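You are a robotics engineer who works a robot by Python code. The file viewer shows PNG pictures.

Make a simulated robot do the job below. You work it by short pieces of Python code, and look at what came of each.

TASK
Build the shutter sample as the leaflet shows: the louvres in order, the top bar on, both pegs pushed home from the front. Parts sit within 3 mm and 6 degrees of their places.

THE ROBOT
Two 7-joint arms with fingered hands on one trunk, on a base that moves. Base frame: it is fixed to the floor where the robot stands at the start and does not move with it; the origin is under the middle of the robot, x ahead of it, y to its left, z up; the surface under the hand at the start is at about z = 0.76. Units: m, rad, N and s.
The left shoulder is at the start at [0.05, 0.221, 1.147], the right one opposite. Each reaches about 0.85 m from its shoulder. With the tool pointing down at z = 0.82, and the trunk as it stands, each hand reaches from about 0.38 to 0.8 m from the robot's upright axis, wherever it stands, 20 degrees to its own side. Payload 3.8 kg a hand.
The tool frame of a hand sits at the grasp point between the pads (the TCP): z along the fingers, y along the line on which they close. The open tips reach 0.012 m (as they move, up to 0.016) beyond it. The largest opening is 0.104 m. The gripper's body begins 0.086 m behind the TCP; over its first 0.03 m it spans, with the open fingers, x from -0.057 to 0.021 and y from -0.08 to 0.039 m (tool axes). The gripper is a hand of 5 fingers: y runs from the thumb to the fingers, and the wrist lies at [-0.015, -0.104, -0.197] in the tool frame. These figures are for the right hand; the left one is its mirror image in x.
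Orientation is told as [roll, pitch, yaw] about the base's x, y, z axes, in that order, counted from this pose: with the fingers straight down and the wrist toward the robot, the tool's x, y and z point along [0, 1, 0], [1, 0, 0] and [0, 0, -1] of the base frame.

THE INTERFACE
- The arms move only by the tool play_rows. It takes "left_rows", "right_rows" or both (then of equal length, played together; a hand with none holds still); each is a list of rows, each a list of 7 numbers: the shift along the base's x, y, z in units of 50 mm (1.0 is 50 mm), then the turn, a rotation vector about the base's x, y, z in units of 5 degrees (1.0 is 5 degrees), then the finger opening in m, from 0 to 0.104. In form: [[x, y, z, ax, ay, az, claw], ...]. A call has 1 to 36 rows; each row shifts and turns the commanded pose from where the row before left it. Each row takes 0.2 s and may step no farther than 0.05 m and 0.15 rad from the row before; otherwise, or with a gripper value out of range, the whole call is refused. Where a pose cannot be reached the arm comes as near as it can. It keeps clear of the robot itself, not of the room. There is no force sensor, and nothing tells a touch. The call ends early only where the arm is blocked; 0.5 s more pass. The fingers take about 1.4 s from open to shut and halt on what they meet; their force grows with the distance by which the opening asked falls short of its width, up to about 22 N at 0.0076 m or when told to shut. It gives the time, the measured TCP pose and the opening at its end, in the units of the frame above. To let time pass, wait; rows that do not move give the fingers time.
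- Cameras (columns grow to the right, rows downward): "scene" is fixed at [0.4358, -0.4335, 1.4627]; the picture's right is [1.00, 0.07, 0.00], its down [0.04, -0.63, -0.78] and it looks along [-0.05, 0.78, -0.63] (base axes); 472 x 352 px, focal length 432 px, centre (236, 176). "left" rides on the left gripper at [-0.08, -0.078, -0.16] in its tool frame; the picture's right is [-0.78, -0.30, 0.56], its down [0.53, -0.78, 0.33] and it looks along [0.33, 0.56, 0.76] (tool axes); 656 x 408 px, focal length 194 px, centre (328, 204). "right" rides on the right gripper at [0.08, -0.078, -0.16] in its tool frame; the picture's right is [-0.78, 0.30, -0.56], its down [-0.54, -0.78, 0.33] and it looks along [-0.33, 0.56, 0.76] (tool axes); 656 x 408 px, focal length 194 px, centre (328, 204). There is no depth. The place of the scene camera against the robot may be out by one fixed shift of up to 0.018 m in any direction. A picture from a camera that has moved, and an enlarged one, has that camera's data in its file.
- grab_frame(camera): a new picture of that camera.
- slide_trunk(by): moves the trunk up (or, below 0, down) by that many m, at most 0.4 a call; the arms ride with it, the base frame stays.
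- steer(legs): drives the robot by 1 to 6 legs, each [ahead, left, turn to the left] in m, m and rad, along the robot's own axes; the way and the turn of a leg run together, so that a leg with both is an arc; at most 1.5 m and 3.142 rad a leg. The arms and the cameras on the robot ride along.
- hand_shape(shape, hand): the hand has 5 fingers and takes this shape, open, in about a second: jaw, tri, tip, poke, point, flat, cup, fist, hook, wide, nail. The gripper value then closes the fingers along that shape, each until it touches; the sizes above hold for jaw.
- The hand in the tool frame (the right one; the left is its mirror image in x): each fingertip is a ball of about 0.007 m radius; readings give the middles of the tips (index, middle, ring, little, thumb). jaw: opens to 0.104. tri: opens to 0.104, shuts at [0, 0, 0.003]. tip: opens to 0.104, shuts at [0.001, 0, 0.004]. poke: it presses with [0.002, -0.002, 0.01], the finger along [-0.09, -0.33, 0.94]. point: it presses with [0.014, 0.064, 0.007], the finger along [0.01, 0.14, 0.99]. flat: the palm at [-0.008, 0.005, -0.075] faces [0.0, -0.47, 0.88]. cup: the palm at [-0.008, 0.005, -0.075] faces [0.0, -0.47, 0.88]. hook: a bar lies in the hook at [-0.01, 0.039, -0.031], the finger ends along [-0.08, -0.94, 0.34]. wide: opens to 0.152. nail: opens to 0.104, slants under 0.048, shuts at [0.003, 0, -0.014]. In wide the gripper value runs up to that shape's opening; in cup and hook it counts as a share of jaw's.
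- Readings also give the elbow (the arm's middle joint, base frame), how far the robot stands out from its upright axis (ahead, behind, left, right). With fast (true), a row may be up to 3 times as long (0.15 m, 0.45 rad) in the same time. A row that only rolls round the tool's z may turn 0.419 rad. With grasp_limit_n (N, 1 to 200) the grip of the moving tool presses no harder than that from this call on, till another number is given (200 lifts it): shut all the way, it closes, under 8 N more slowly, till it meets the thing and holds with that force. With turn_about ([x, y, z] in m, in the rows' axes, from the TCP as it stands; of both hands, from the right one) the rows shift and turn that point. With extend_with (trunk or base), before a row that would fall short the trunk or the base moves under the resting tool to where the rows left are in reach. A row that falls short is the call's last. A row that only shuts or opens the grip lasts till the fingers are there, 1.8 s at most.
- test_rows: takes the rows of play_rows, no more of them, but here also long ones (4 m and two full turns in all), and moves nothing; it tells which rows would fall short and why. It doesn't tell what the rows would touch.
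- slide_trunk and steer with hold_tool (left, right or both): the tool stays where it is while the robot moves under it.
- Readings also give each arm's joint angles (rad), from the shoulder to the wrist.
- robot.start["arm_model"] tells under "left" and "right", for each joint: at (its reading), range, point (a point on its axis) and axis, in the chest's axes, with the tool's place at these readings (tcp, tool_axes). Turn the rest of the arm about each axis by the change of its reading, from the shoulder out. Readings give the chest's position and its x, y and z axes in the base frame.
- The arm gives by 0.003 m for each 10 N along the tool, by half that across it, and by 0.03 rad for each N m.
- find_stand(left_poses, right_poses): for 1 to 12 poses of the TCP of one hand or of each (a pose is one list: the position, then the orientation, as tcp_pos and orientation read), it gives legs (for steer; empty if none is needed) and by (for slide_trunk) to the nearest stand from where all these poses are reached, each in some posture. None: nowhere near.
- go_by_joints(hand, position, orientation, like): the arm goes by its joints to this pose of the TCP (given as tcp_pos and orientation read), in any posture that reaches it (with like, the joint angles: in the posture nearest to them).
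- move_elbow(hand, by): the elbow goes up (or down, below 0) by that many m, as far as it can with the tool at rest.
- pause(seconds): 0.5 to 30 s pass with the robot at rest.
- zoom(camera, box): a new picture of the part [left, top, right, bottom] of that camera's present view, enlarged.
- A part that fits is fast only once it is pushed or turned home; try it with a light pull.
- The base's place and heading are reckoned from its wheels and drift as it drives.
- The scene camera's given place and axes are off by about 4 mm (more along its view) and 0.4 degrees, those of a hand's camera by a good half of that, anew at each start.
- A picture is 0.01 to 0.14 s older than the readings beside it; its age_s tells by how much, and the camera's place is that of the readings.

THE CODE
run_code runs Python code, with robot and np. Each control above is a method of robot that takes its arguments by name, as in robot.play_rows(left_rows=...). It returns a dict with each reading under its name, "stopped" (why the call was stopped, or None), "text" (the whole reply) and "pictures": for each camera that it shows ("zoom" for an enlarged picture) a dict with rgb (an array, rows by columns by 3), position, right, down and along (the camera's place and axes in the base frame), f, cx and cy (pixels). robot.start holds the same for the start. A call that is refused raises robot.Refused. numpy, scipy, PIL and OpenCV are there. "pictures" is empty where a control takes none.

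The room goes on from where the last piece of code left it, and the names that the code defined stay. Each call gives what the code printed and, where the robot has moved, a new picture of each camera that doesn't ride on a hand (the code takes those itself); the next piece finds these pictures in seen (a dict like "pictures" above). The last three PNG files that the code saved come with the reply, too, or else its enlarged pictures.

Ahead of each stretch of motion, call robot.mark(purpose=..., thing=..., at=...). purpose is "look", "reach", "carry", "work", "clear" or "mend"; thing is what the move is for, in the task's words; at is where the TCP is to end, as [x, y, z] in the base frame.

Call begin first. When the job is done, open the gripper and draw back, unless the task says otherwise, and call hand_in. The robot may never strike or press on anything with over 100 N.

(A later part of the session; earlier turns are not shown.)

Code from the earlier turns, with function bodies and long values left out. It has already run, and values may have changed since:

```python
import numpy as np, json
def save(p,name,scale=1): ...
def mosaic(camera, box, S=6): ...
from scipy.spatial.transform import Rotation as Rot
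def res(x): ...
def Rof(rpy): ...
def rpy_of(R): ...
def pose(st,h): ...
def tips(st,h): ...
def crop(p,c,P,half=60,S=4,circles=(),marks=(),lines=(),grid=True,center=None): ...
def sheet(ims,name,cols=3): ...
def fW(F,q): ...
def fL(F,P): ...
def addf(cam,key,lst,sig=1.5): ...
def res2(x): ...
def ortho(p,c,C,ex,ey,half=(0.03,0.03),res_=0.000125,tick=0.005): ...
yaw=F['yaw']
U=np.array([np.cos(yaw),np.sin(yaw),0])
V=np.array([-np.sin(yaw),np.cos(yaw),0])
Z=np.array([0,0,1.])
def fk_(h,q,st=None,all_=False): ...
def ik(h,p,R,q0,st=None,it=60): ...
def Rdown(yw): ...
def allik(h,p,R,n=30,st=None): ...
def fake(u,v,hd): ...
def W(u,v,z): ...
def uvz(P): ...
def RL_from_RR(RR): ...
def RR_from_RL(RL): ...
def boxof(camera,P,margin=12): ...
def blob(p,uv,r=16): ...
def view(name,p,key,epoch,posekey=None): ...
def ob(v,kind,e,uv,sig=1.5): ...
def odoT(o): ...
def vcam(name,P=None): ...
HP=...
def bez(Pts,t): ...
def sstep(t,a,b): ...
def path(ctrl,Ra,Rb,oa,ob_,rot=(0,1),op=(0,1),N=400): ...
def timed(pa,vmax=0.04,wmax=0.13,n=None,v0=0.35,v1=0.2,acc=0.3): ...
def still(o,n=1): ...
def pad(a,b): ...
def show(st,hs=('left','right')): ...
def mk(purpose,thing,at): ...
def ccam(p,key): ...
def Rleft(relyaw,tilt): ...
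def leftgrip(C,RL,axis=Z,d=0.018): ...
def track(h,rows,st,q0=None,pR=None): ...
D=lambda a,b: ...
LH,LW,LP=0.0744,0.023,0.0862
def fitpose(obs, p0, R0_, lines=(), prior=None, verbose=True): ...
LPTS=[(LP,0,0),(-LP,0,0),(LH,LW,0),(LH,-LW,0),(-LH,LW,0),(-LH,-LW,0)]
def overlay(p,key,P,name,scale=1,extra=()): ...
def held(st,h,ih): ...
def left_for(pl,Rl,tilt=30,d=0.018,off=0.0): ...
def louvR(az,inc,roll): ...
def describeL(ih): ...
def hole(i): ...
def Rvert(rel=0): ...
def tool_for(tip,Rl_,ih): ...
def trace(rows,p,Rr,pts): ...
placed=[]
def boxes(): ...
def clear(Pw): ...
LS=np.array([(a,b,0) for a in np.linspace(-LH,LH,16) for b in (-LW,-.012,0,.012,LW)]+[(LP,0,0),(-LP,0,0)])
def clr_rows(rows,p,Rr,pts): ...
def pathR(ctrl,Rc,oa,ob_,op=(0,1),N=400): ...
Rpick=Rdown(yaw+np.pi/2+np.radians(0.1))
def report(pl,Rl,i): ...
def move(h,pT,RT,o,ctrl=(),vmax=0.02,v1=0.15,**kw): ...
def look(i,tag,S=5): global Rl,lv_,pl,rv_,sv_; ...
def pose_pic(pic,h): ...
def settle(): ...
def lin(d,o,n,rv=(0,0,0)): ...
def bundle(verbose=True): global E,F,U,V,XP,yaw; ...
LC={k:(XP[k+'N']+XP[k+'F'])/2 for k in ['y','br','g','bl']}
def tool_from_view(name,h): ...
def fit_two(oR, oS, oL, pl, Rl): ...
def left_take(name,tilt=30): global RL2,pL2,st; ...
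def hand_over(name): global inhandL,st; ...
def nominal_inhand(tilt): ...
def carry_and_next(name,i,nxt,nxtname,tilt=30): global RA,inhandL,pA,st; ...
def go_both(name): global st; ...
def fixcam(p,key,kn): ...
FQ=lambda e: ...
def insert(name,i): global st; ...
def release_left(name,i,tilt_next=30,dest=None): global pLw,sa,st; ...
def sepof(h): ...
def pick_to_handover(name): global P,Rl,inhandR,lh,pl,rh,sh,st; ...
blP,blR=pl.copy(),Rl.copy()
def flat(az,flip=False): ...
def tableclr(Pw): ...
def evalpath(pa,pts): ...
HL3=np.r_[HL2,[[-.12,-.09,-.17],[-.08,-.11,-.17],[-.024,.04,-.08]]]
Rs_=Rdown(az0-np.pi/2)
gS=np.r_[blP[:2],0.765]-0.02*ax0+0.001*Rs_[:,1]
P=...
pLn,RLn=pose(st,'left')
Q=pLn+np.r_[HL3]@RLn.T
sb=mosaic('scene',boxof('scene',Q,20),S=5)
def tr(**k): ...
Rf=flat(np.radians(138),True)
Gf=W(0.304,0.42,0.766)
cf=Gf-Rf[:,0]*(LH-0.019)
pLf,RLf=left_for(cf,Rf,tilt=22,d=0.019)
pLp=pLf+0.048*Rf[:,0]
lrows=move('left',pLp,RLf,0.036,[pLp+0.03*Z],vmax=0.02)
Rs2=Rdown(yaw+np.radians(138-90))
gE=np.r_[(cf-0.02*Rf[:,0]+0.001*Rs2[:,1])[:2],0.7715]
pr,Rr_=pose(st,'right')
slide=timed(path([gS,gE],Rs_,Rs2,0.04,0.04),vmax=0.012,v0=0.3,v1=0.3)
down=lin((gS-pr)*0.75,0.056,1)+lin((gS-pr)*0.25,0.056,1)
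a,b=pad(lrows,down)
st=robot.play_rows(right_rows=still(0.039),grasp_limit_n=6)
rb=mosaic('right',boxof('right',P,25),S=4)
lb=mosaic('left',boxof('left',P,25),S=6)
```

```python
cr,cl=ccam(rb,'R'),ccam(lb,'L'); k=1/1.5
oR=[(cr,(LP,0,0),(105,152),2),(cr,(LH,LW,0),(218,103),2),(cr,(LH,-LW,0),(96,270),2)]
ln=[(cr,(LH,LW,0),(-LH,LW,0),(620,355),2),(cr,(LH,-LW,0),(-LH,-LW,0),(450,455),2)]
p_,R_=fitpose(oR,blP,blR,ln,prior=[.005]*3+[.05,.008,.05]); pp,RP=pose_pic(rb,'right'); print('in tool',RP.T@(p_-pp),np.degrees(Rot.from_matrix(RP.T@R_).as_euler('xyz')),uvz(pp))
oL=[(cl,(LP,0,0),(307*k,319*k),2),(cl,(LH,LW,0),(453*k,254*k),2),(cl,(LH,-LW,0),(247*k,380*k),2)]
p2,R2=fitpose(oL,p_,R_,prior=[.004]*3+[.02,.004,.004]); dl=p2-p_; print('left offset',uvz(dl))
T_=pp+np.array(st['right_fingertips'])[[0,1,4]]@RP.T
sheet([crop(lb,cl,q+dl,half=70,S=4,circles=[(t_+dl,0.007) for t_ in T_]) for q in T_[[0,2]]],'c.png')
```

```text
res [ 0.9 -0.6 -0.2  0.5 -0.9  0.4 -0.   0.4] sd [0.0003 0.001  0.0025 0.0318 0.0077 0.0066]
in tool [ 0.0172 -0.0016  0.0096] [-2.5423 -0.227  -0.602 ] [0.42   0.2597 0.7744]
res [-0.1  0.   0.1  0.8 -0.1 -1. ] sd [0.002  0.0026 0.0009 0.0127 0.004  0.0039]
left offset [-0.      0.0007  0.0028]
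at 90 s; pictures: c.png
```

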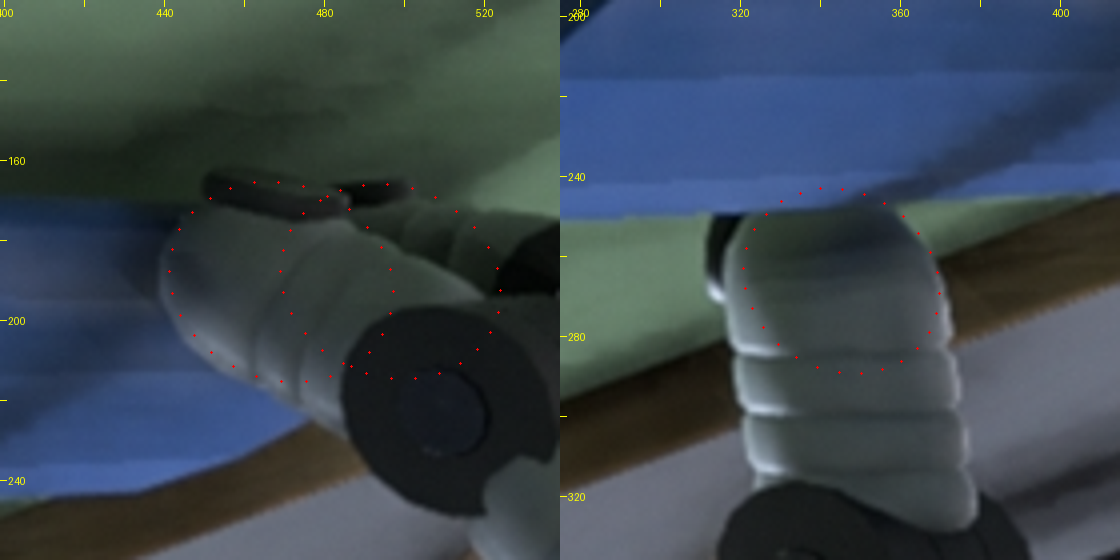

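```python
mk('mend','blue louvre',gS)
st=robot.play_rows(right_rows=still(0.052)+lin(-0.004*Z,0.052,1)+still(0.052)+still(0.038),grasp_limit_n=6); show(st,['right']); print(sepof('right'))
rb=mosaic('right',boxof('right',P,25),S=4); overlay(rb,'R',P,'rb.png',extra=tips(st,'right')[[0,1,4]])
lb=mosaic('left',boxof('left',P,25),S=6); overlay(lb,'L',P,'lb.png',1.5,extra=tips(st,'right')[[0,1,4]])
```

```text
t 92.1 stopped None chest [-0.1223, 0.2427, 1.3046] base [-0.099, 0.2561, 0.361]
right uvz [0.42   0.2588 0.7723] rpy_rel [ 0.11 -0.11 43.7 ] open 0.0435 q [0.648, 0.511, -1.353, 1.497, 0.525, -0.639, 0.393] elbow [ 0.18 -0.07  1.09]
    tips [[0.0087, 0.0268, 0.0035], [-0.0081, 0.0256, 0.0022], [-0.0252, -0.0075, -0.0558], [-0.0372, -0.0085, -0.0624], [-0.0002, -0.032, 0.0035]]
0.0582
at 92 s; pictures: scene, rb.png, lb.png
```

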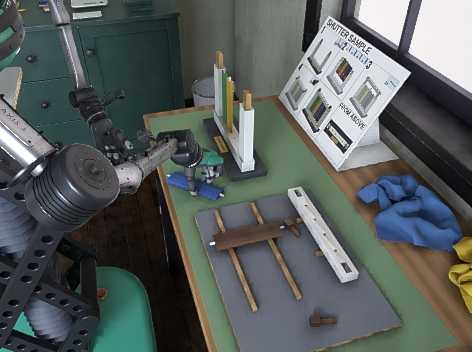

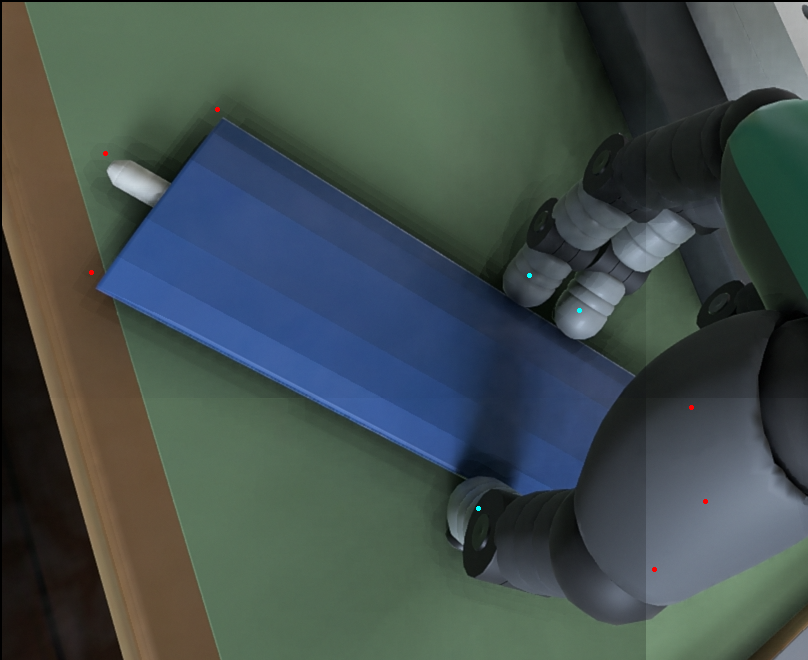

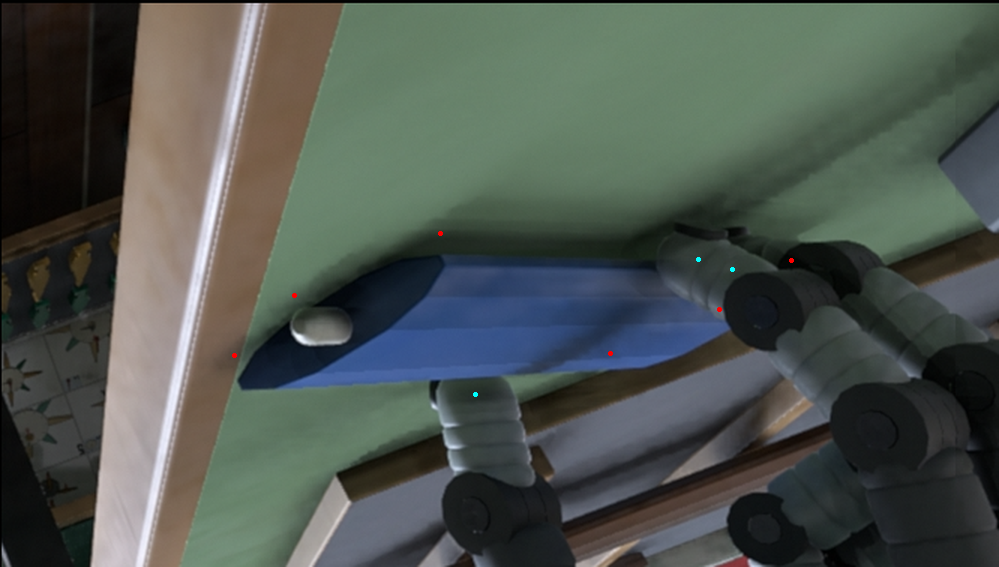

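```python
pr,Rr_=pose(st,'right'); gE=np.r_[(cf-0.0172*Rf[:,0]+0.003*Rs2[:,1])[:2],pr[2]+0.0005]
slide=timed(path([pr,pr+0.0005*Z+0.3*(gE-pr)+0.01*V,gE],Rr_,Rs2,0.038,0.038),vmax=0.012,v0=0.3,v1=0.3); print(tr(right_rows=slide))
mk('mend','blue louvre',gE)
st=robot.play_rows(right_rows=slide); show(st); print(sepof('right'),[l for l in st['text'].split('\n') if 'reach' in l])
P=cf+np.array(LPTS)@Rf.T
rb=mosaic('right',boxof('right',P,25),S=4); overlay(rb,'R',P,'rb.png',extra=np.r_[tips(st,'right')[[0,1,4]],tips(st,'left')[[0,1,4]]])
lb=mosaic('left',boxof('left',np.r_[P,tips(st,'left')[[0,1,4]]],25),S=5); overlay(lb,'L',P,'lb.png',1,extra=tips(st,'left')[[0,1,4]])
sb=mosaic('scene',boxof('scene',P,20),S=6); overlay(sb,'S',P,'sb.png',1.5,extra=tips(st,'left')[[0,1,4]])
```

```text
every row is in reach
t 95.1 stopped None chest [-0.122, 0.2426, 1.3043] base [-0.099, 0.2562, 0.363]
left uvz [0.2672 0.4557 0.7661] rpy_rel [-85.89  89.78  30.07] open 0.0353 q [0.836, 1.063, -2.231, 1.592, -2.14, -0.529, -0.236] elbow [0.14 0.73 1.18]
    tips [[-0.0083, 0.0242, 0.0036], [0.0092, 0.0251, 0.0034], [0.0252, -0.0068, -0.0551], [0.0364, -0.008, -0.062], [-0.0005, -0.0274, 0.0023]]
right uvz [0.3612 0.3731 0.7713] rpy_rel [-0.17 -0.34 47.6 ] open 0.0402 q [0.572, 0.265, -1.388, 1.464, 0.288, -0.768, 0.522] elbow [ 0.17 -0.    1.06]
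    tips [[0.0088, 0.0248, 0.0037], [-0.0075, 0.025, 0.0046], [-0.0243, -0.0057, -0.0634], [-0.0367, -0.0076, -0.0689], [0.0003, -0.0315, 0.0026]]
0.0564 []
at 95 s; pictures: scene, rb.png, lb.png, sb.png
```

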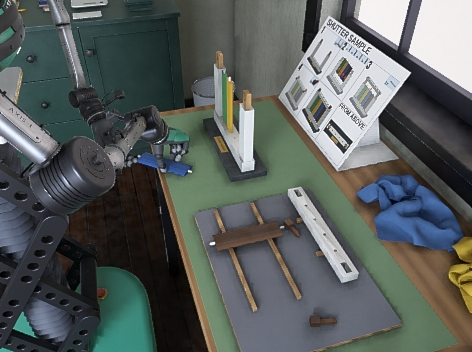

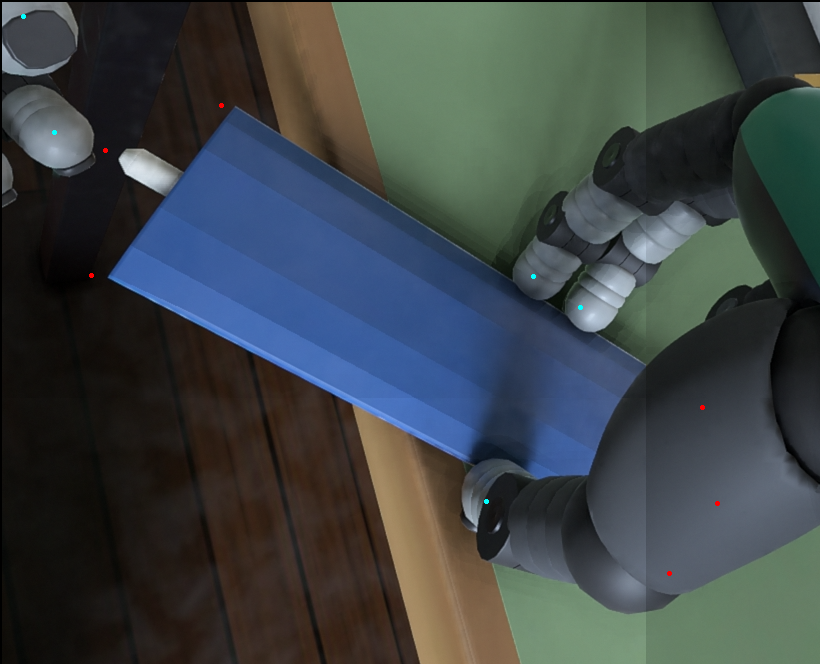

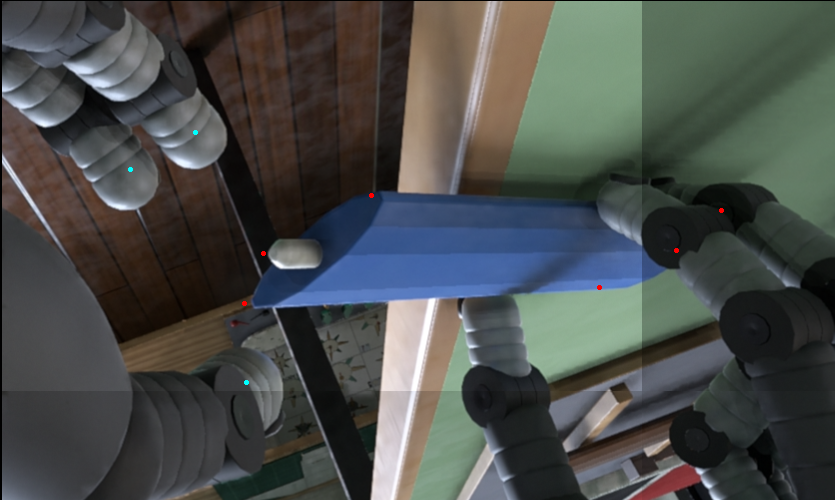

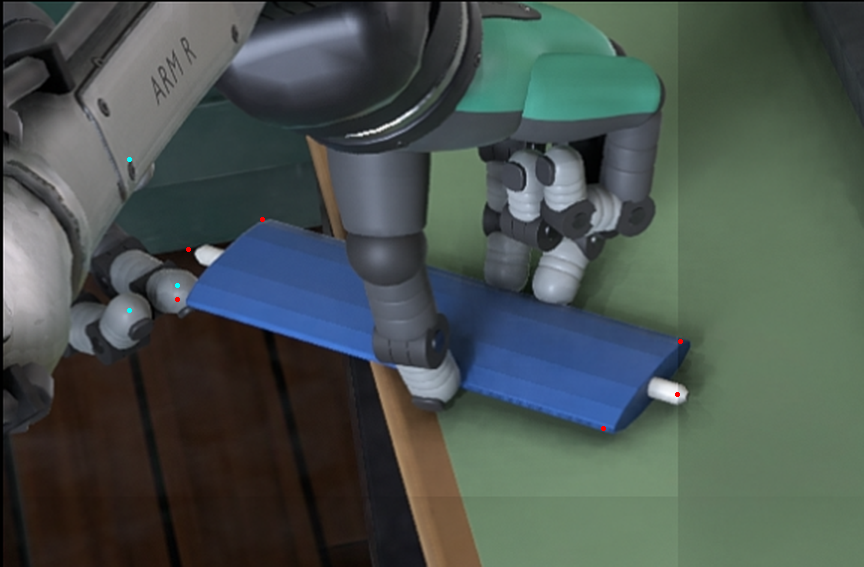

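```python
cr,cl,cs=ccam(rb,'R'),ccam(lb,'L'),ccam(sb,'S'); k=1/1.5
oR=[(cr,(LP,0,0),(121,156),2),(cr,(LH,-LW,0),(235,106),2),(cr,(LH,LW,0),(108,278),2)]
oL=[(cl,(LP,0,0),(272,254),2),(cl,(LH,-LW,0),(381,194),2),(cl,(LH,LW,0),(251,305),2)]
oS=[(cs,q,(u*k,v*k),1.5) for q,(u,v) in [((LH,-LW,0),(268,221)),((LH,LW,0),(187,305)),((-LH,-LW,0),(689,343)),((-LH,LW,0),(613,432)),((LP,0,0),(196,251)),((-LP,0,0),(685,396))]]
pl,Rl,dL=fit_two(oR,oS,oL,cf,Rf); print(uvz(pl),np.degrees(Rot.from_matrix(Rf.T@Rl).as_euler('xyz')))
Rflat=flat(np.arctan2(Rl[:,0]@V,Rl[:,0]@U),True)
pL2,RL2=left_for(pl+dL,Rflat,tilt=22,d=0.018); print('G',uvz(pL2+0.004*RL2[:,2]),'left by pic',uvz(pose_pic(lb,'left')[0]),uvz(pose(st,'left')[0]))
pp,RP=pose_pic(lb,'left'); pp=(pp+pose(st,'left')[0])/2
lrows=timed(path([pp,pL2+0.025*Rflat[:,0],pL2],RP,RL2,0.036,0.036),vmax=0.02,v1=0.15); t=tr(left_rows=lrows); print(t)
print('table clearance',tableclr(pL2+np.array([[-.009,.025,.004],[.009,.025,.004],[-.009,.01,.004],[-.009,.04,-.04]])@RL2.T)-0.009)
if 'short' not in t:
    mk('mend','blue louvre (left hand takes it by the faces)',pL2)
    st=robot.play_rows(left_rows=lrows); show(st,['left']); print([l for l in st['text'].split('\n') if 'reach' in l])
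    P=pl+np.array(LPTS)@Rl.T; T_=tips(st,'left')[[0,1,4]]
    a=mosaic('right',boxof('right',np.r_[P[[0,2,3]],T_],25),S=4); b=mosaic('left',boxof('left',np.r_[P,T_],25),S=4)
    overlay(a,'R',P,'a.png',extra=T_); overlay(b,'L',P+dL,'b.png',extra=T_)
```

```text
res [-0.1 -0.8 -0.2  1.1  0.1 -0.1  0.7  0.2 -1.  -1.1 -0.  -0.  -0.2 -0.4 -0.1  0.4  0.6  0.4 -0.3 -0.2 -0.3  1.1  0.7 -1. ] left shift [-0.0004  0.0011  0.0013] right shift [0.0006 0.0002 0.0007]
[0.3474 0.382  0.7652] [-0.4532 -0.11    0.207 ]
G [0.3049 0.4207 0.7665] left by pic [0.2673 0.4564 0.7662] [0.2672 0.4557 0.7661]
every row is in reach
table clearance 0.0066899056197564175
t 96.4 stopped None chest [-0.1218, 0.2425, 1.3043] base [-0.099, 0.2561, 0.361]
left uvz [0.3018 0.4245 0.7645] rpy_rel [-85.26  89.95  30.58] open 0.0353 q [0.859, 0.986, -2.183, 1.571, -2.098, -0.456, -0.22] elbow [0.15 0.72 1.18]
    tips [[-0.0083, 0.0242, 0.0036], [0.0092, 0.0251, 0.0034], [0.0252, -0.0068, -0.0551], [0.0364, -0.008, -0.062], [-0.0005, -0.0274, 0.0023]]
[]
at 96 s; pictures: scene, a.png, b.png
```

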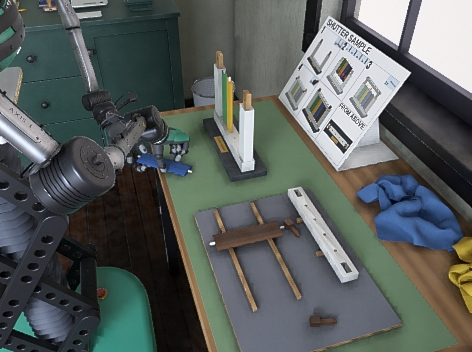

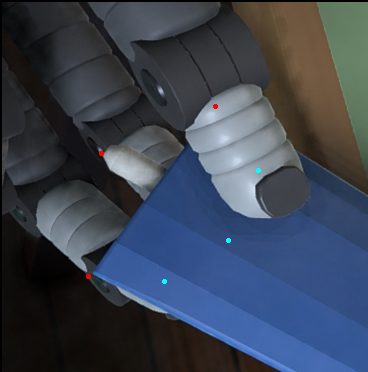

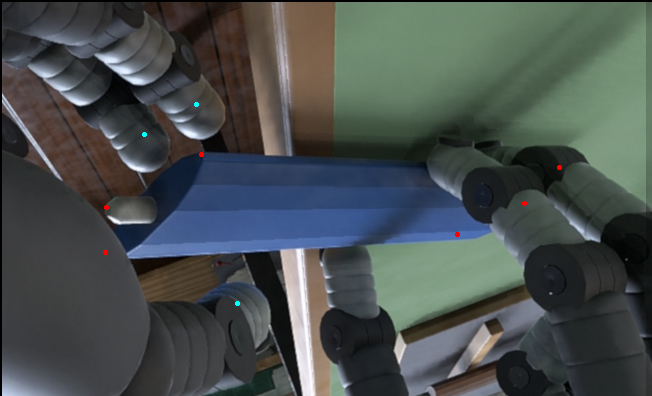

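```python
if hand_over('blue louvre'):
    pr,Rr_=pose(st,'right'); gB=LC['br']+0.05*Z
    rrows=still(0.056)+timed(path([pr,pr+0.10*Z,gB+0.08*Z+0.05*V,gB],Rr_,Rpick,0.056,0.057,rot=(0.2,0.9)),v1=0.2)
    print(clr_rows(rrows,pr,Rr_,HP).min()); t=tr(right_rows=rrows); print(t)
    if 'short' not in t:
        mk('clear','blue louvre (right hand lets go)',gB)
        st=robot.play_rows(right_rows=rrows); show(st); print([l for l in st['text'].split('\n') if 'reach' in l])
        b=mosaic('left',boxof('left',P,25),S=4); overlay(b,'L',P+dL,'b.png'); sb=mosaic('scene',boxof('scene',P,20),S=6); overlay(sb,'S',P,'sb.png',1.5)
```

```text
left 0.0028 [[-0.0092, 0.009, 0.0045], [0.0079, 0.0085, 0.0036], [0.0251, -0.0072, -0.0605], [0.0361, -0.0067, -0.066], [0.0001, -0.0103, 0.0032]]
tip separation 0.01905
45
every row is in reach
t 102.2 stopped None chest [-0.1218, 0.2429, 1.3046] base [-0.099, 0.2561, 0.361]
left uvz [0.3025 0.4237 0.7652] rpy_rel [-62.68  89.84  53.16] open 0.0037 q [0.859, 0.986, -2.183, 1.569, -2.098, -0.456, -0.22] elbow [0.15 0.72 1.18]
    tips [[-0.0101, 0.0088, 0.0051], [0.0083, 0.0088, 0.0029], [0.0253, -0.0039, -0.0655], [0.0368, -0.0065, -0.0706], [-0.0011, -0.0104, 0.0036]]
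right uvz [0.4705 0.0497 0.8307] rpy_rel [ 0.    0.23 90.28] open 0.0564 q [0.862, 0.738, -1.215, 1.121, 1.854, -1.08, -1.532] elbow [ 0.19 -0.13  1.16]
    tips [[0.0083, 0.0351, 0.0042], [-0.0096, 0.0351, 0.0041], [-0.0251, -0.007, -0.055], [-0.0361, -0.007, -0.0618], [0.0001, -0.0359, 0.003]]
[]
at 102 s; pictures: scene, b.png, sb.png
```

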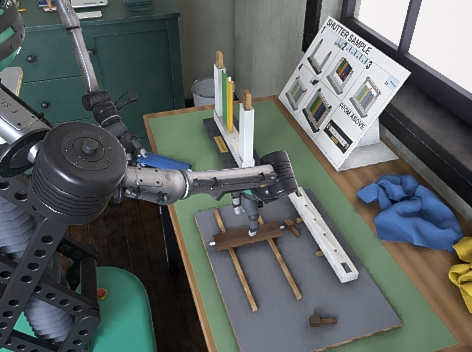

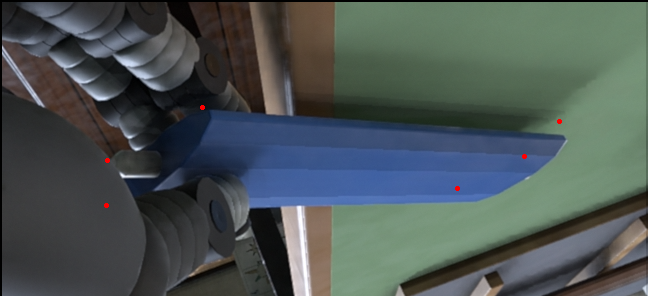

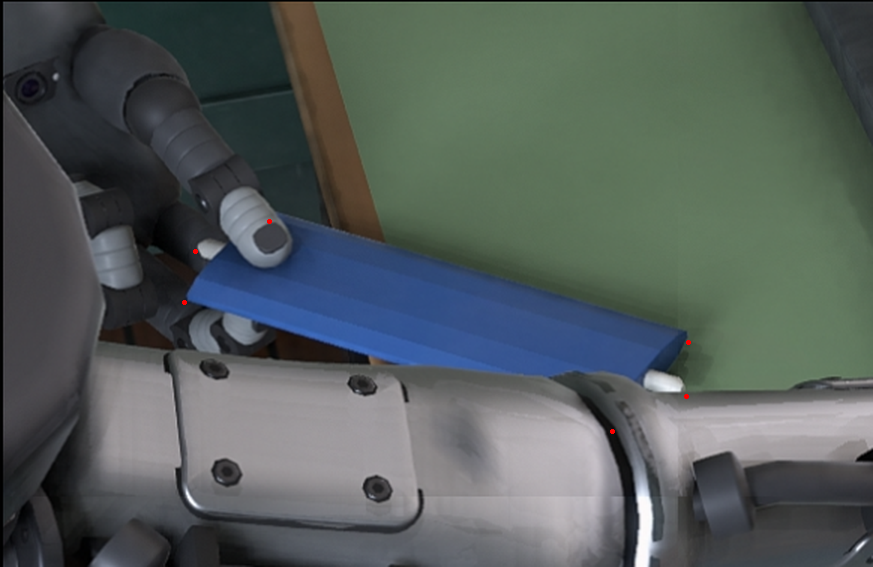

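```python
def slerpM(A,B,t): return Rot.from_rotvec(t*Rot.from_matrix(B@A.T).as_rotvec()).as_matrix()@A
inhandL=nominal_inhand(22); pL,RL=pose(st,'left')
pA,RA=tool_for(hole(2)+0.018*Z-0.018*U-0.003*V,Rvert(0),inhandL)
R2=Rleft(-55,28); R1=slerpM(RL,R2,0.5)
LPt=inhandL[0]+LS@inhandL[1].T
pa=pathR([pL,pL+0.09*Z+0.01*U,W(0.36,0.44,0.92),W(0.41,0.40,0.99),W(0.44,0.38,0.98),pA-0.06*U,pA],[RL,RL,R1,R2,R2,RA,RA],0,0)
lr=timed(pa,wmax=0.135,v0=0.25,v1=0.15); d,c1,c2,Ln=evalpath(pa,LPt); print(len(lr),d.min().round(3),(c1*1000).round(),(c2*1000).round())
d,c1,c2,Ln=evalpath(pa,np.array([[-.009,.02,.011],[.009,.02,.011],[0,.05,-.04],[.04,.02,-.03],[-.12,-.09,-.17]])); print(c1.min(),c2.min())
print(tr(left_rows=lr[:36])); print(track('left',lr,st)[::4].round(2))
```

```text
31 0.299 [84. 81. 78. 76. 74. 72. 72. 71. 71. 68. 59. 55. 52. 52. 51. 51. 53. 56. 59. 60. 61. 63. 64. 65. 66. 66. 65. 64. 63. 61. 59. 56. 54. 50. 45. 38. 32. 26. 21.
 14.] [ 5. 18. 30. 42. 52. 61. 68. 74. 78. 80. 81. 80. 78. 75. 72. 69. 67. 66. 65. 65. 66. 66. 66. 66. 66. 67. 67. 67. 68. 68. 67. 67. 67. 66. 66. 65. 65. 65. 64.
 64.]
0.018789024953241248 0.01154196788727635
every row is in reach
[[ 0.9   1.03 -2.19  1.63 -2.1  -0.43 -0.21]
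 [ 0.95  1.21 -2.13  1.91 -1.88 -0.39 -0.02]
 [ 0.9   1.27 -2.02  2.09 -1.38 -0.43 -0.03]
 [ 0.94  1.25 -1.96  2.24 -0.83 -0.58 -0.02]
 [ 1.    1.18 -1.85  2.32 -0.37 -0.79  0.13]
 [ 1.04  1.05 -1.68  2.3   0.03 -1.03  0.4 ]
 [ 1.05  0.85 -1.51  2.15  0.28 -1.3   0.71]
 [ 1.05  0.59 -1.38  1.81  0.37 -1.57  0.99]]
at 102 s; pictures: scene
```

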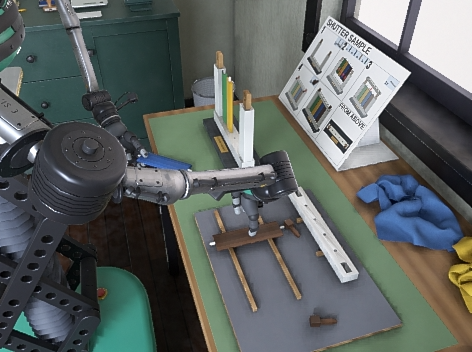

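```python
mk('carry','blue louvre',pA)
st=robot.play_rows(left_rows=lr); show(st); print([l for l in st['text'].split('\n') if 'reach' in l])
def look(i,tag):
    global pl,Rl,rv_,lv_,sv_
    pl,Rl=held(st,'left',inhandL); P=pl+np.array(LPTS)@Rl.T; HH=np.array([hole(j) for j in range(4)]); Q=np.r_[P,HH[max(i-1,0):i+2]]
    rv_=mosaic('right',boxof('right',Q,14),S=6); lv_=mosaic('left',boxof('left',Q,14),S=6); sv_=mosaic('scene',boxof('scene',Q,12),S=6)
    ims=[]
    for C_ in (0.5*(pl-(LH+0.004)*Rl[:,0]-0.008*V+hole(i)),pl+LH*Rl[:,0]-0.008*V):
        ims+=[crop(p_,ccam(p_,k_),C_,half=h_,S=480//(2*h_),marks=list(P)+list(HH)) for p_,k_,h_ in ((rv_,'R',80),(lv_,'L',80),(sv_,'S',60))]
    sheet(ims,tag+'.png'); report(pl,Rl,i)
look(2,'c')
```

```text
t 108.7 stopped None chest [-0.121, 0.2432, 1.3038] base [-0.099, 0.2561, 0.361]
left uvz [0.5324 0.3792 0.9704] rpy_rel [21.72  0.11  0.33] open 0.0036 q [1.047, 0.506, -1.323, 1.66, 0.368, -1.578, 0.984] elbow [0.26 0.6  1.17]
    tips [[-0.0101, 0.0088, 0.0051], [0.0083, 0.0088, 0.0029], [0.0253, -0.0039, -0.0655], [0.0368, -0.0065, -0.0706], [-0.0011, -0.0104, 0.0036]]
right uvz [0.4707 0.0495 0.8307] rpy_rel [-0.06  0.4  90.28] open 0.0564 q [0.881, 0.747, -1.248, 1.129, 1.874, -1.066, -1.531] elbow [ 0.19 -0.13  1.16]
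    tips [[0.0083, 0.0351, 0.0042], [-0.0096, 0.0351, 0.0041], [-0.0251, -0.007, -0.055], [-0.0361, -0.007, -0.0618], [0.0001, -0.0359, 0.003]]
[]
tip-hole mm [-18.6  -4.   16.9] top-hole [-18.3  -3.1 189.3] turn deg [-0.29  0.11  0.33]
at 109 s; pictures: scene, c.png
```

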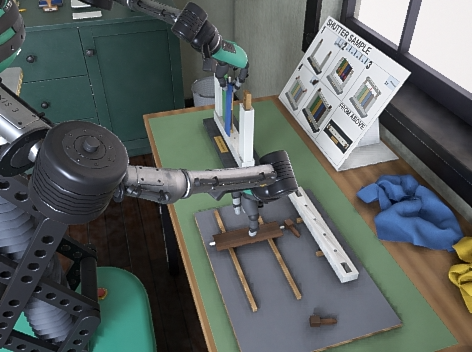

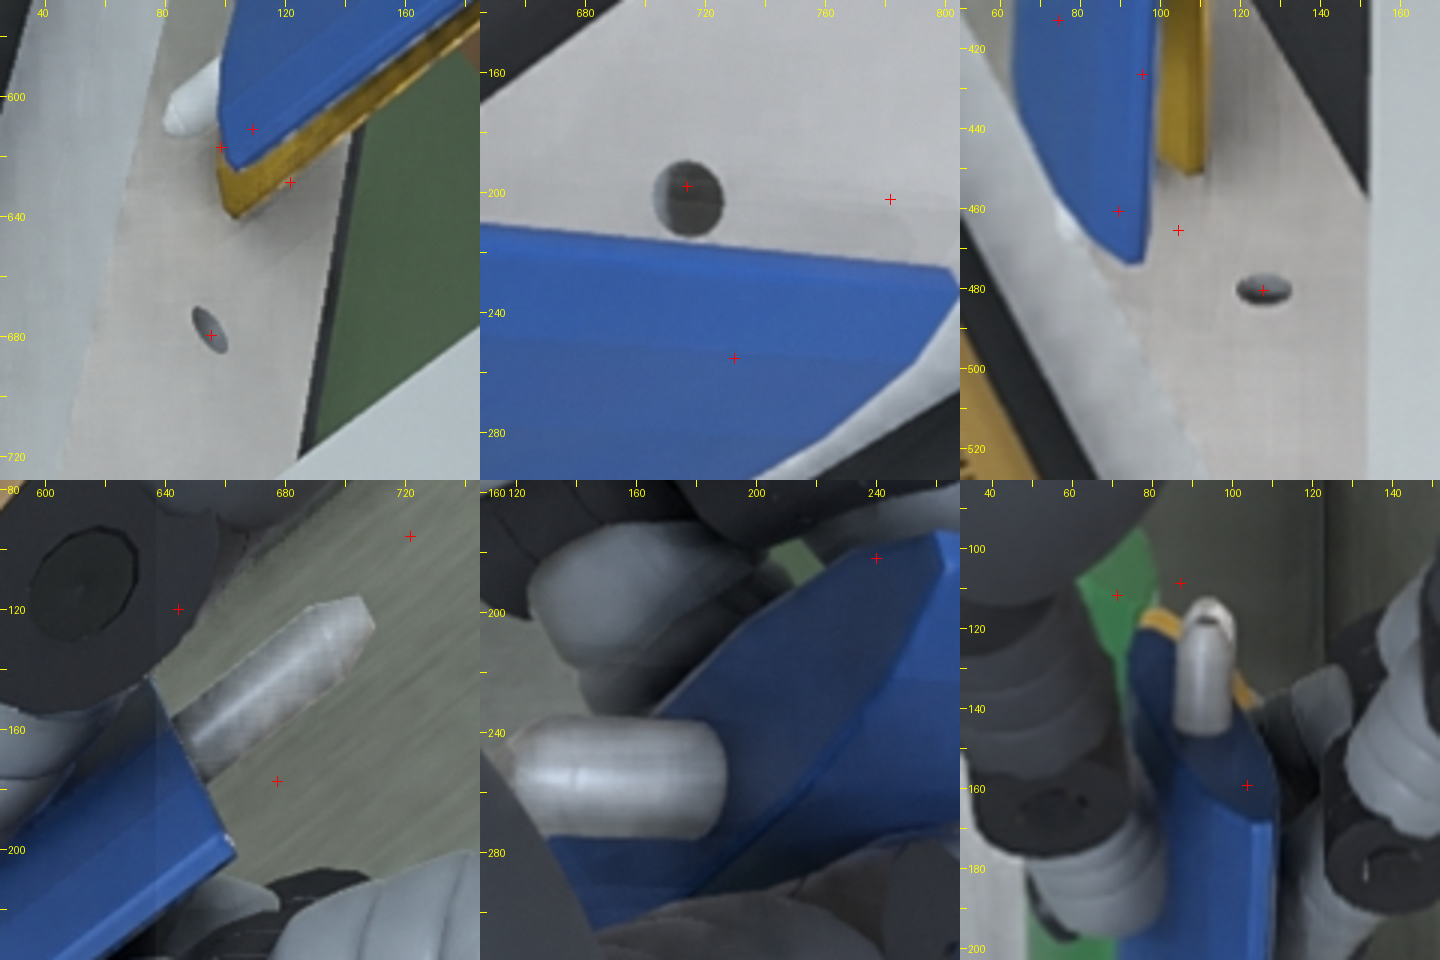

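```python
cr=fixcam(rv_,'R',[(hole(2),(95,677.5)),(hole(1)-LW*V,(103.5,640))]); cl=fixcam(lv_,'L',[(hole(2),(714.3,202))]); cs=ccam(sv_,'S')
obs=[(cr,(-LP,0,0),(82,610),1),(cr,(-LH,-LW,0),(104.5,624.5),1),(cr,(LP,0,0),(707,121),3),(cr,(LH,-LW,0),(661,198),3),(cl,(-LH,-LW,0),(803,229),1.5),(cl,(LH,-LW,0),(261.5,179),5),
(cs,(-LH,-LW,0),(93.5,474),1),(cs,(-LP,0,0),(77,467),1),(cs,(LP,0,0),(93.5,118.5),1),(cs,(LH,-LW,0),(107,168.5),1)]
def align(name,i,obs):
    global pl,Rl,inhandL,st,pA,RA
    pl,Rl=fitpose(obs,pl,Rl); report(pl,Rl,i)
    pL,RL=pose(st,'left'); inhandL=(RL.T@(pl-pL),RL.T@Rl); describeL(inhandL)
    pA,RA=tool_for(hole(i)+0.003*Z-0.0003*V,Rvert(0),inhandL)
    lr=move('left',pA,RA,0.0,[pA+0.012*Z-0.001*V-0.004*U],vmax=0.01,rot=(0,0.5)); c_=clr_rows(lr,pL,RL,inhandL[0]+LS@inhandL[1].T); t=tr(left_rows=lr+lin(-0.016*Z,0,2)); print(c_,t)
    if c_.min()>=2 and 'short' not in t:
        mk('carry',name,pA-0.015*Z); st=robot.play_rows(left_rows=lr+still(0)); show(st,['left']); look(i,'c')
align('blue louvre',2,obs)
```

```text
cam R [ 0.0001  0.0005  0.0003 -0.0006 -0.0001  0.0001] [ 0.5 -0.2 -0.5  0.3]
cam L [ 0.     -0.0008  0.0001  0.0004 -0.     -0.0002] [ 0.  -0.1]
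res [-1.   0.2 -1.9 -1.7  0.7 -1.3  0.2 -0.5 -1.1 -0.8  0.3 -0.5  0.5 -0.3  1.7  1.3 -0.3 -0.5  1.   0.5] sd [0.0002 0.0004 0.0002 0.0038 0.0018 0.0124]
tip-hole mm [-23.6  -3.2  13.4] top-hole [-16.1  -4.5 185.6] turn deg [ 0.42  2.48 -0.34]
centre in untilted tool [ 0.0099 -0.0034  0.0619] axes [[-0.1517  0.0412 -0.9876]
 [ 0.9884  0.0118 -0.1513]
 [ 0.0054 -0.9991 -0.0425]]
[10  5  3  3  2] every row is in reach
t 110.2 stopped None chest [-0.1213, 0.2432, 1.3038] base [-0.099, 0.2561, 0.361]
left uvz [0.549  0.3842 0.9604] rpy_rel [21.49 -2.41  0.16] open 0.0034 q [1.037, 0.499, -1.333, 1.609, 0.321, -1.513, 0.995] elbow [0.26 0.6  1.17]
    tips [[-0.0101, 0.0088, 0.0051], [0.0083, 0.0088, 0.0029], [0.0253, -0.0039, -0.0655], [0.0368, -0.0065, -0.0706], [-0.0011, -0.0104, 0.0036]]
tip-hole mm [-0.4  1.2  3.2] top-hole [ -0.6   0.6 175.6] turn deg [ 0.22 -0.04 -0.51]
at 110 s; pictures: scene, c.png
```

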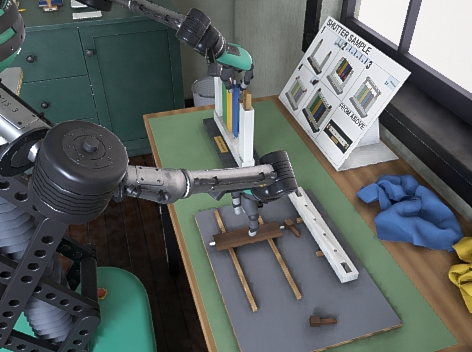

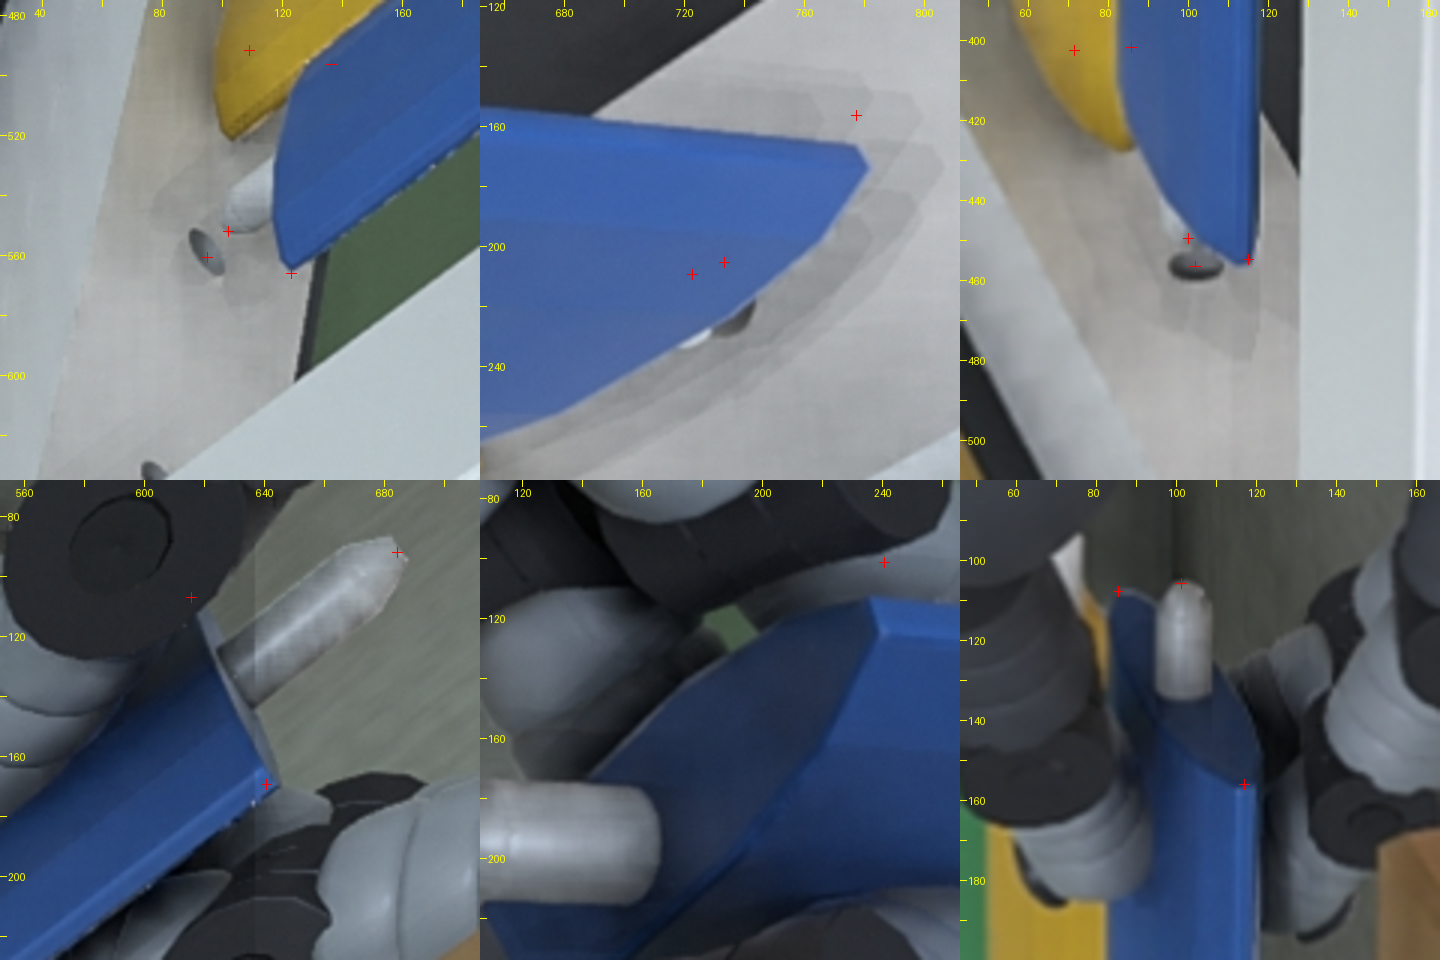

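```python
cr=fixcam(rv_,'R',[(hole(2),(94.7,558.7)),(hole(1)-LW*V,(103.5,521.5))]); cl=fixcam(lv_,'L',[(hole(2),(731.5,217.5))]); cs=ccam(sv_,'S')
obs=[(cr,(-LP,0,0),(102,549.5),1),(cr,(-LH,-LW,0),(122.5,564.5),1),(cr,(LP,0,0),(685,91),3),(cr,(LH,-LW,0),(643,169),3),(cl,(-LH,-LW,0),(779.5,170),1.5),(cl,(LH,-LW,0),(237,119),6),
(cs,(-LH,-LW,0),(113.5,456),1),(cs,(-LP,0,0),(99,451),1),(cs,(LP,0,0),(101.5,107),1),(cs,(LH,-LW,0),(117,156.5),1)]
pl,Rl=fitpose(obs,pl,Rl); report(pl,Rl,2)
insert('blue louvre',2)
```

```text
cam R [ 0.0001  0.0004  0.0002 -0.0005 -0.0001  0.    ] [ 0.7 -0.1 -0.7  0.1]
cam L [ 0.0005 -0.0023  0.0003  0.0011  0.0002 -0.0006] [ 0.1 -0.2]
res [-1.   0.4 -0.5 -0.7  0.2 -0.6 -0.3 -0.8 -0.2 -0.2  0.4 -0.3  0.7 -0.1  0.4 -0.5  0.1 -0.5  0.5  0.3] sd [0.0002 0.0004 0.0002 0.0039 0.0019 0.0129]
tip-hole mm [-1.1  0.5  3.2] top-hole [ -0.6  -0.  175.6] turn deg [ 0.19  0.14 -0.54]
t 111.3 stopped None chest [-0.1215, 0.2431, 1.3039] base [-0.099, 0.2561, 0.361]
left uvz [0.5516 0.3829 0.9458] rpy_rel [21.49 -2.41  0.16] open 0.0032 q [1.018, 0.483, -1.342, 1.569, 0.3, -1.48, 1.004] elbow [0.26 0.6  1.16]
    tips [[-0.0101, 0.0088, 0.0051], [0.0083, 0.0088, 0.0029], [0.0253, -0.0039, -0.0655], [0.0368, -0.0065, -0.0706], [-0.0011, -0.0104, 0.0036]]
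tip-hole mm [  2.1  -0.1 -11.4] top-hole [  2.   -0.8 161. ] turn deg [ 0.22 -0.04 -0.51]
at 111 s; pictures: scene, c.png
```

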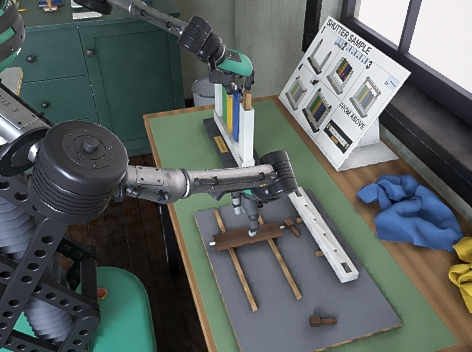

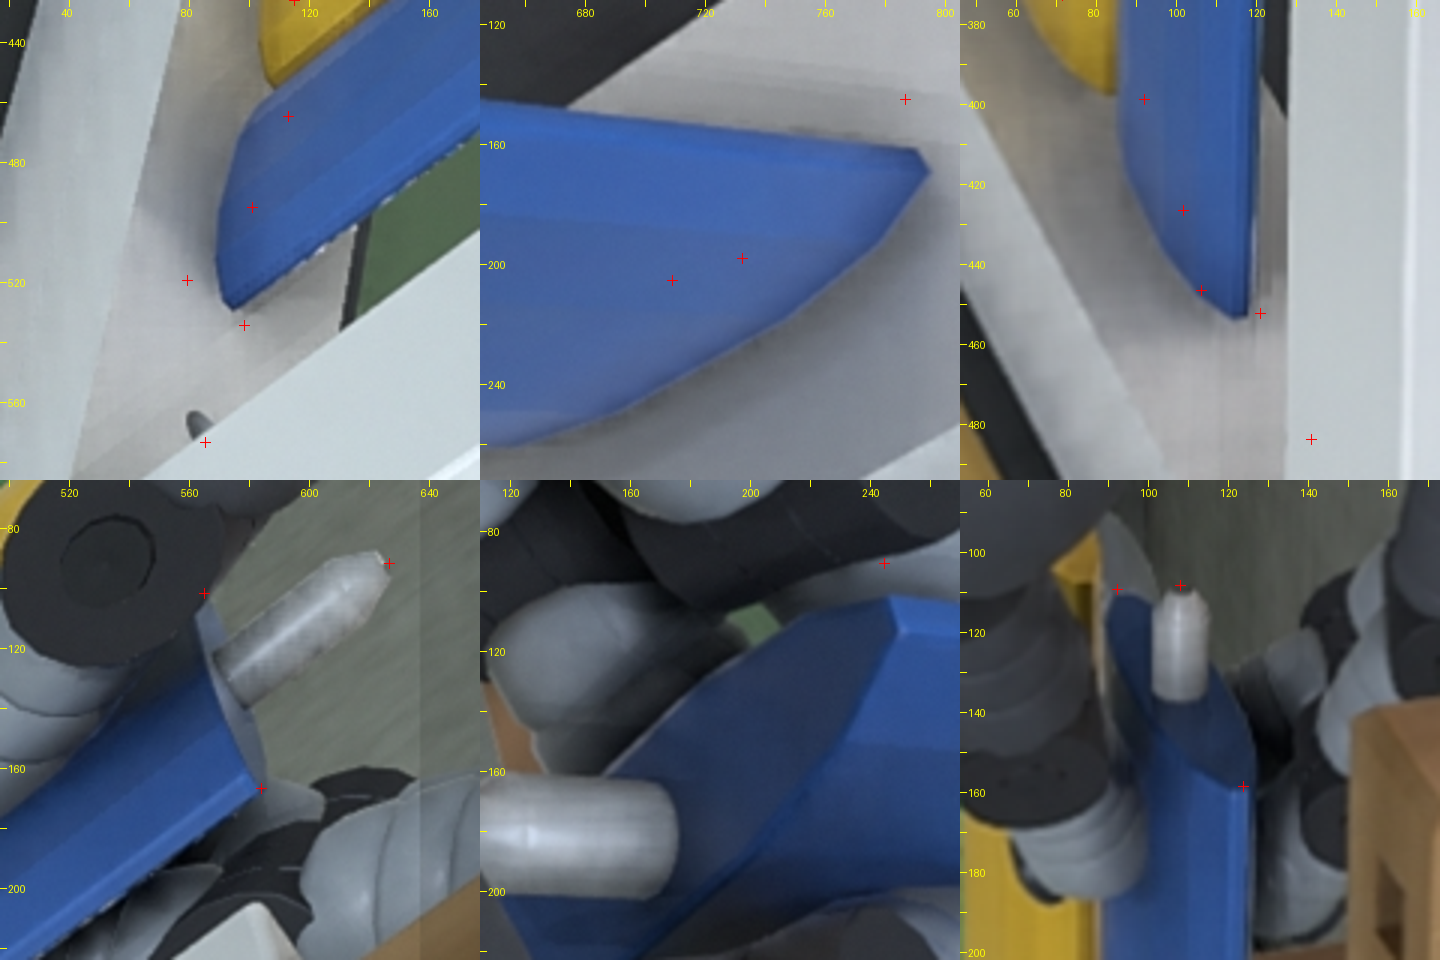

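```python
placed.append(2)
ihG=(np.array([0.0027,0.0107,-0.0287]),Rot.from_euler('xyz',np.radians([-65.8,14.9,-28.9])).as_matrix())
Rl2=louvR(np.radians(155),np.radians(17),np.radians(60)); pl2=W(0.50,0.11,1.02)
RR2=Rl2@ihG[1].T; pR2=pl2-RR2@ihG[0]; pL2,RL2=left_for(pl2,Rl2,tilt=8); pLpre=pL2+0.065*Rl2[:,0]
print(ik('right',pR2,RR2,st['right_joint angles'],st)[:3]); print(ik('left',pLpre,RL2,[1.3,0.5,-2,2,-1,-1,0.7],st)[:3])
p,Rr=pose(st,'left')
pa=pathR([p,p+0.10*Z,p+0.14*Z-0.02*U,W(0.42,0.28,1.08),pLpre],[Rr,Rr,Rr,slerpM(Rr,RL2,0.7),RL2],0.035,0.04)
lrows=still(0.035)+timed(pa,v0=0.3,wmax=0.14)
print(len(lrows),clr_rows(lrows,p,Rr,[[-.009,.03,.011],[.009,.03,.011],[0,-.03,.011],[.04,.02,-.03],[-.12,-.09,-.17]]))
pr,Rr_=pose(st,'right'); pp=pose_pic(rv_,'right')[0]; print(uvz(pr),uvz(pp),uvz(LC['br']))
gB=LC['br']-0.0022*Z
print(tr(left_rows=lrows)); print(track('left',lrows,st)[-1].round(2))
A_=trace(lrows,p,Rr,HL3).reshape(len(lrows),-1,3)[-1]; print(A_.round(2))
```

```text
(array([ 1.0767,  0.9434, -1.2394,  1.8014,  1.1701, -1.0116,  0.1568]), np.float64(5.006619062711258e-07), np.float64(0.7118301939315477))
(array([ 0.7025,  0.6615, -1.5322,  2.0632, -1.3061, -0.5893,  0.9509]), np.float64(6.018121725252603e-06), np.float64(0.4500773574267818))
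18 [ 22  22  23  32  57  65  65  68  76  86  97 110 119 125 133 143 155 164]
[0.4704 0.0495 0.8309] [0.4702 0.0503 0.8288] [0.4738 0.0493 0.7813]
every row is in reach
[ 1.08  0.62 -1.91  2.06 -1.21 -0.85  1.08]
[[0.38 0.1  1.08]
 [0.38 0.13 1.13]
 [0.42 0.21 1.02]
 [0.23 0.24 0.96]
 [0.32 0.18 1.14]
 [0.31 0.25 1.01]
 [0.39 0.16 1.06]
 [0.24 0.32 1.05]
 [0.22 0.25 0.94]
 [0.24 0.28 0.96]
 [0.3  0.15 1.07]]
at 111 s; pictures: scene
```

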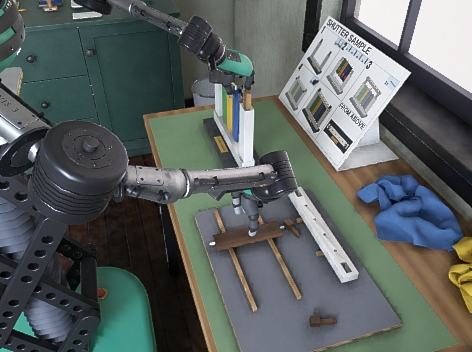

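```python
mk('clear','blue louvre',pLpre)
st=robot.play_rows(left_rows=lrows[:1])
gB=np.r_[LC['br'][:2],0.7812]
rrows=still(0.057,8)+timed(path([pr,gB+0.02*Z,gB],Rr_,Rpick,0.057,0.057),vmax=0.015,v1=0.15)
a,b=pad(lrows[1:],rrows); t=tr(left_rows=a,right_rows=b); print(t)
if 'short' not in t:
    mk('reach','brown louvre',gB)
    st=robot.play_rows(left_rows=a,right_rows=b); show(st); print([l for l in st['text'].split('\n') if 'reach' in l])
    Q=np.array([hole(0),hole(3),hole(0)+0.19*Z,hole(3)+0.19*Z]); sa=mosaic('scene',boxof('scene',Q,12),S=6); save(sa,'sa.png',1.5)
    P=LC['br']+np.array(LPTS)@Rpick.T
    ra=mosaic('right',boxof('right',P,25),S=5); overlay(ra,'R',P,'ra.png',extra=tips(st,'right')[[0,1,4]]); print(uvz(pose_pic(ra,'right')[0]))
```

```text
every row is in reach
t 116.9 stopped None chest [-0.1214, 0.2441, 1.305] base [-0.099, 0.2561, 0.361]
left uvz [0.3915 0.16   1.0565] rpy_rel [  78.44  -28.71 -105.15] open 0.0397 q [1.084, 0.604, -1.92, 2.058, -1.201, -0.866, 1.086] elbow [0.25 0.63 1.17]
    tips [[-0.009, 0.027, 0.0037], [0.0092, 0.0265, 0.0044], [0.025, -0.0075, -0.0555], [0.036, -0.0094, -0.0618], [0.0008, -0.0285, 0.0034]]
right uvz [0.4765 0.0487 0.7802] rpy_rel [ 0.06 -0.06 90.23] open 0.0557 q [0.84, 0.59, -1.22, 0.848, 1.894, -1.072, -1.703] elbow [ 0.21 -0.1   1.14]
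    tips [[0.0097, 0.0366, 0.0035], [-0.0087, 0.0342, 0.0042], [-0.0251, -0.007, -0.055], [-0.0361, -0.007, -0.0618], [0.0001, -0.0359, 0.003]]
[]
[0.4766 0.0488 0.7794]
at 117 s; pictures: scene, sa.png, ra.png
```

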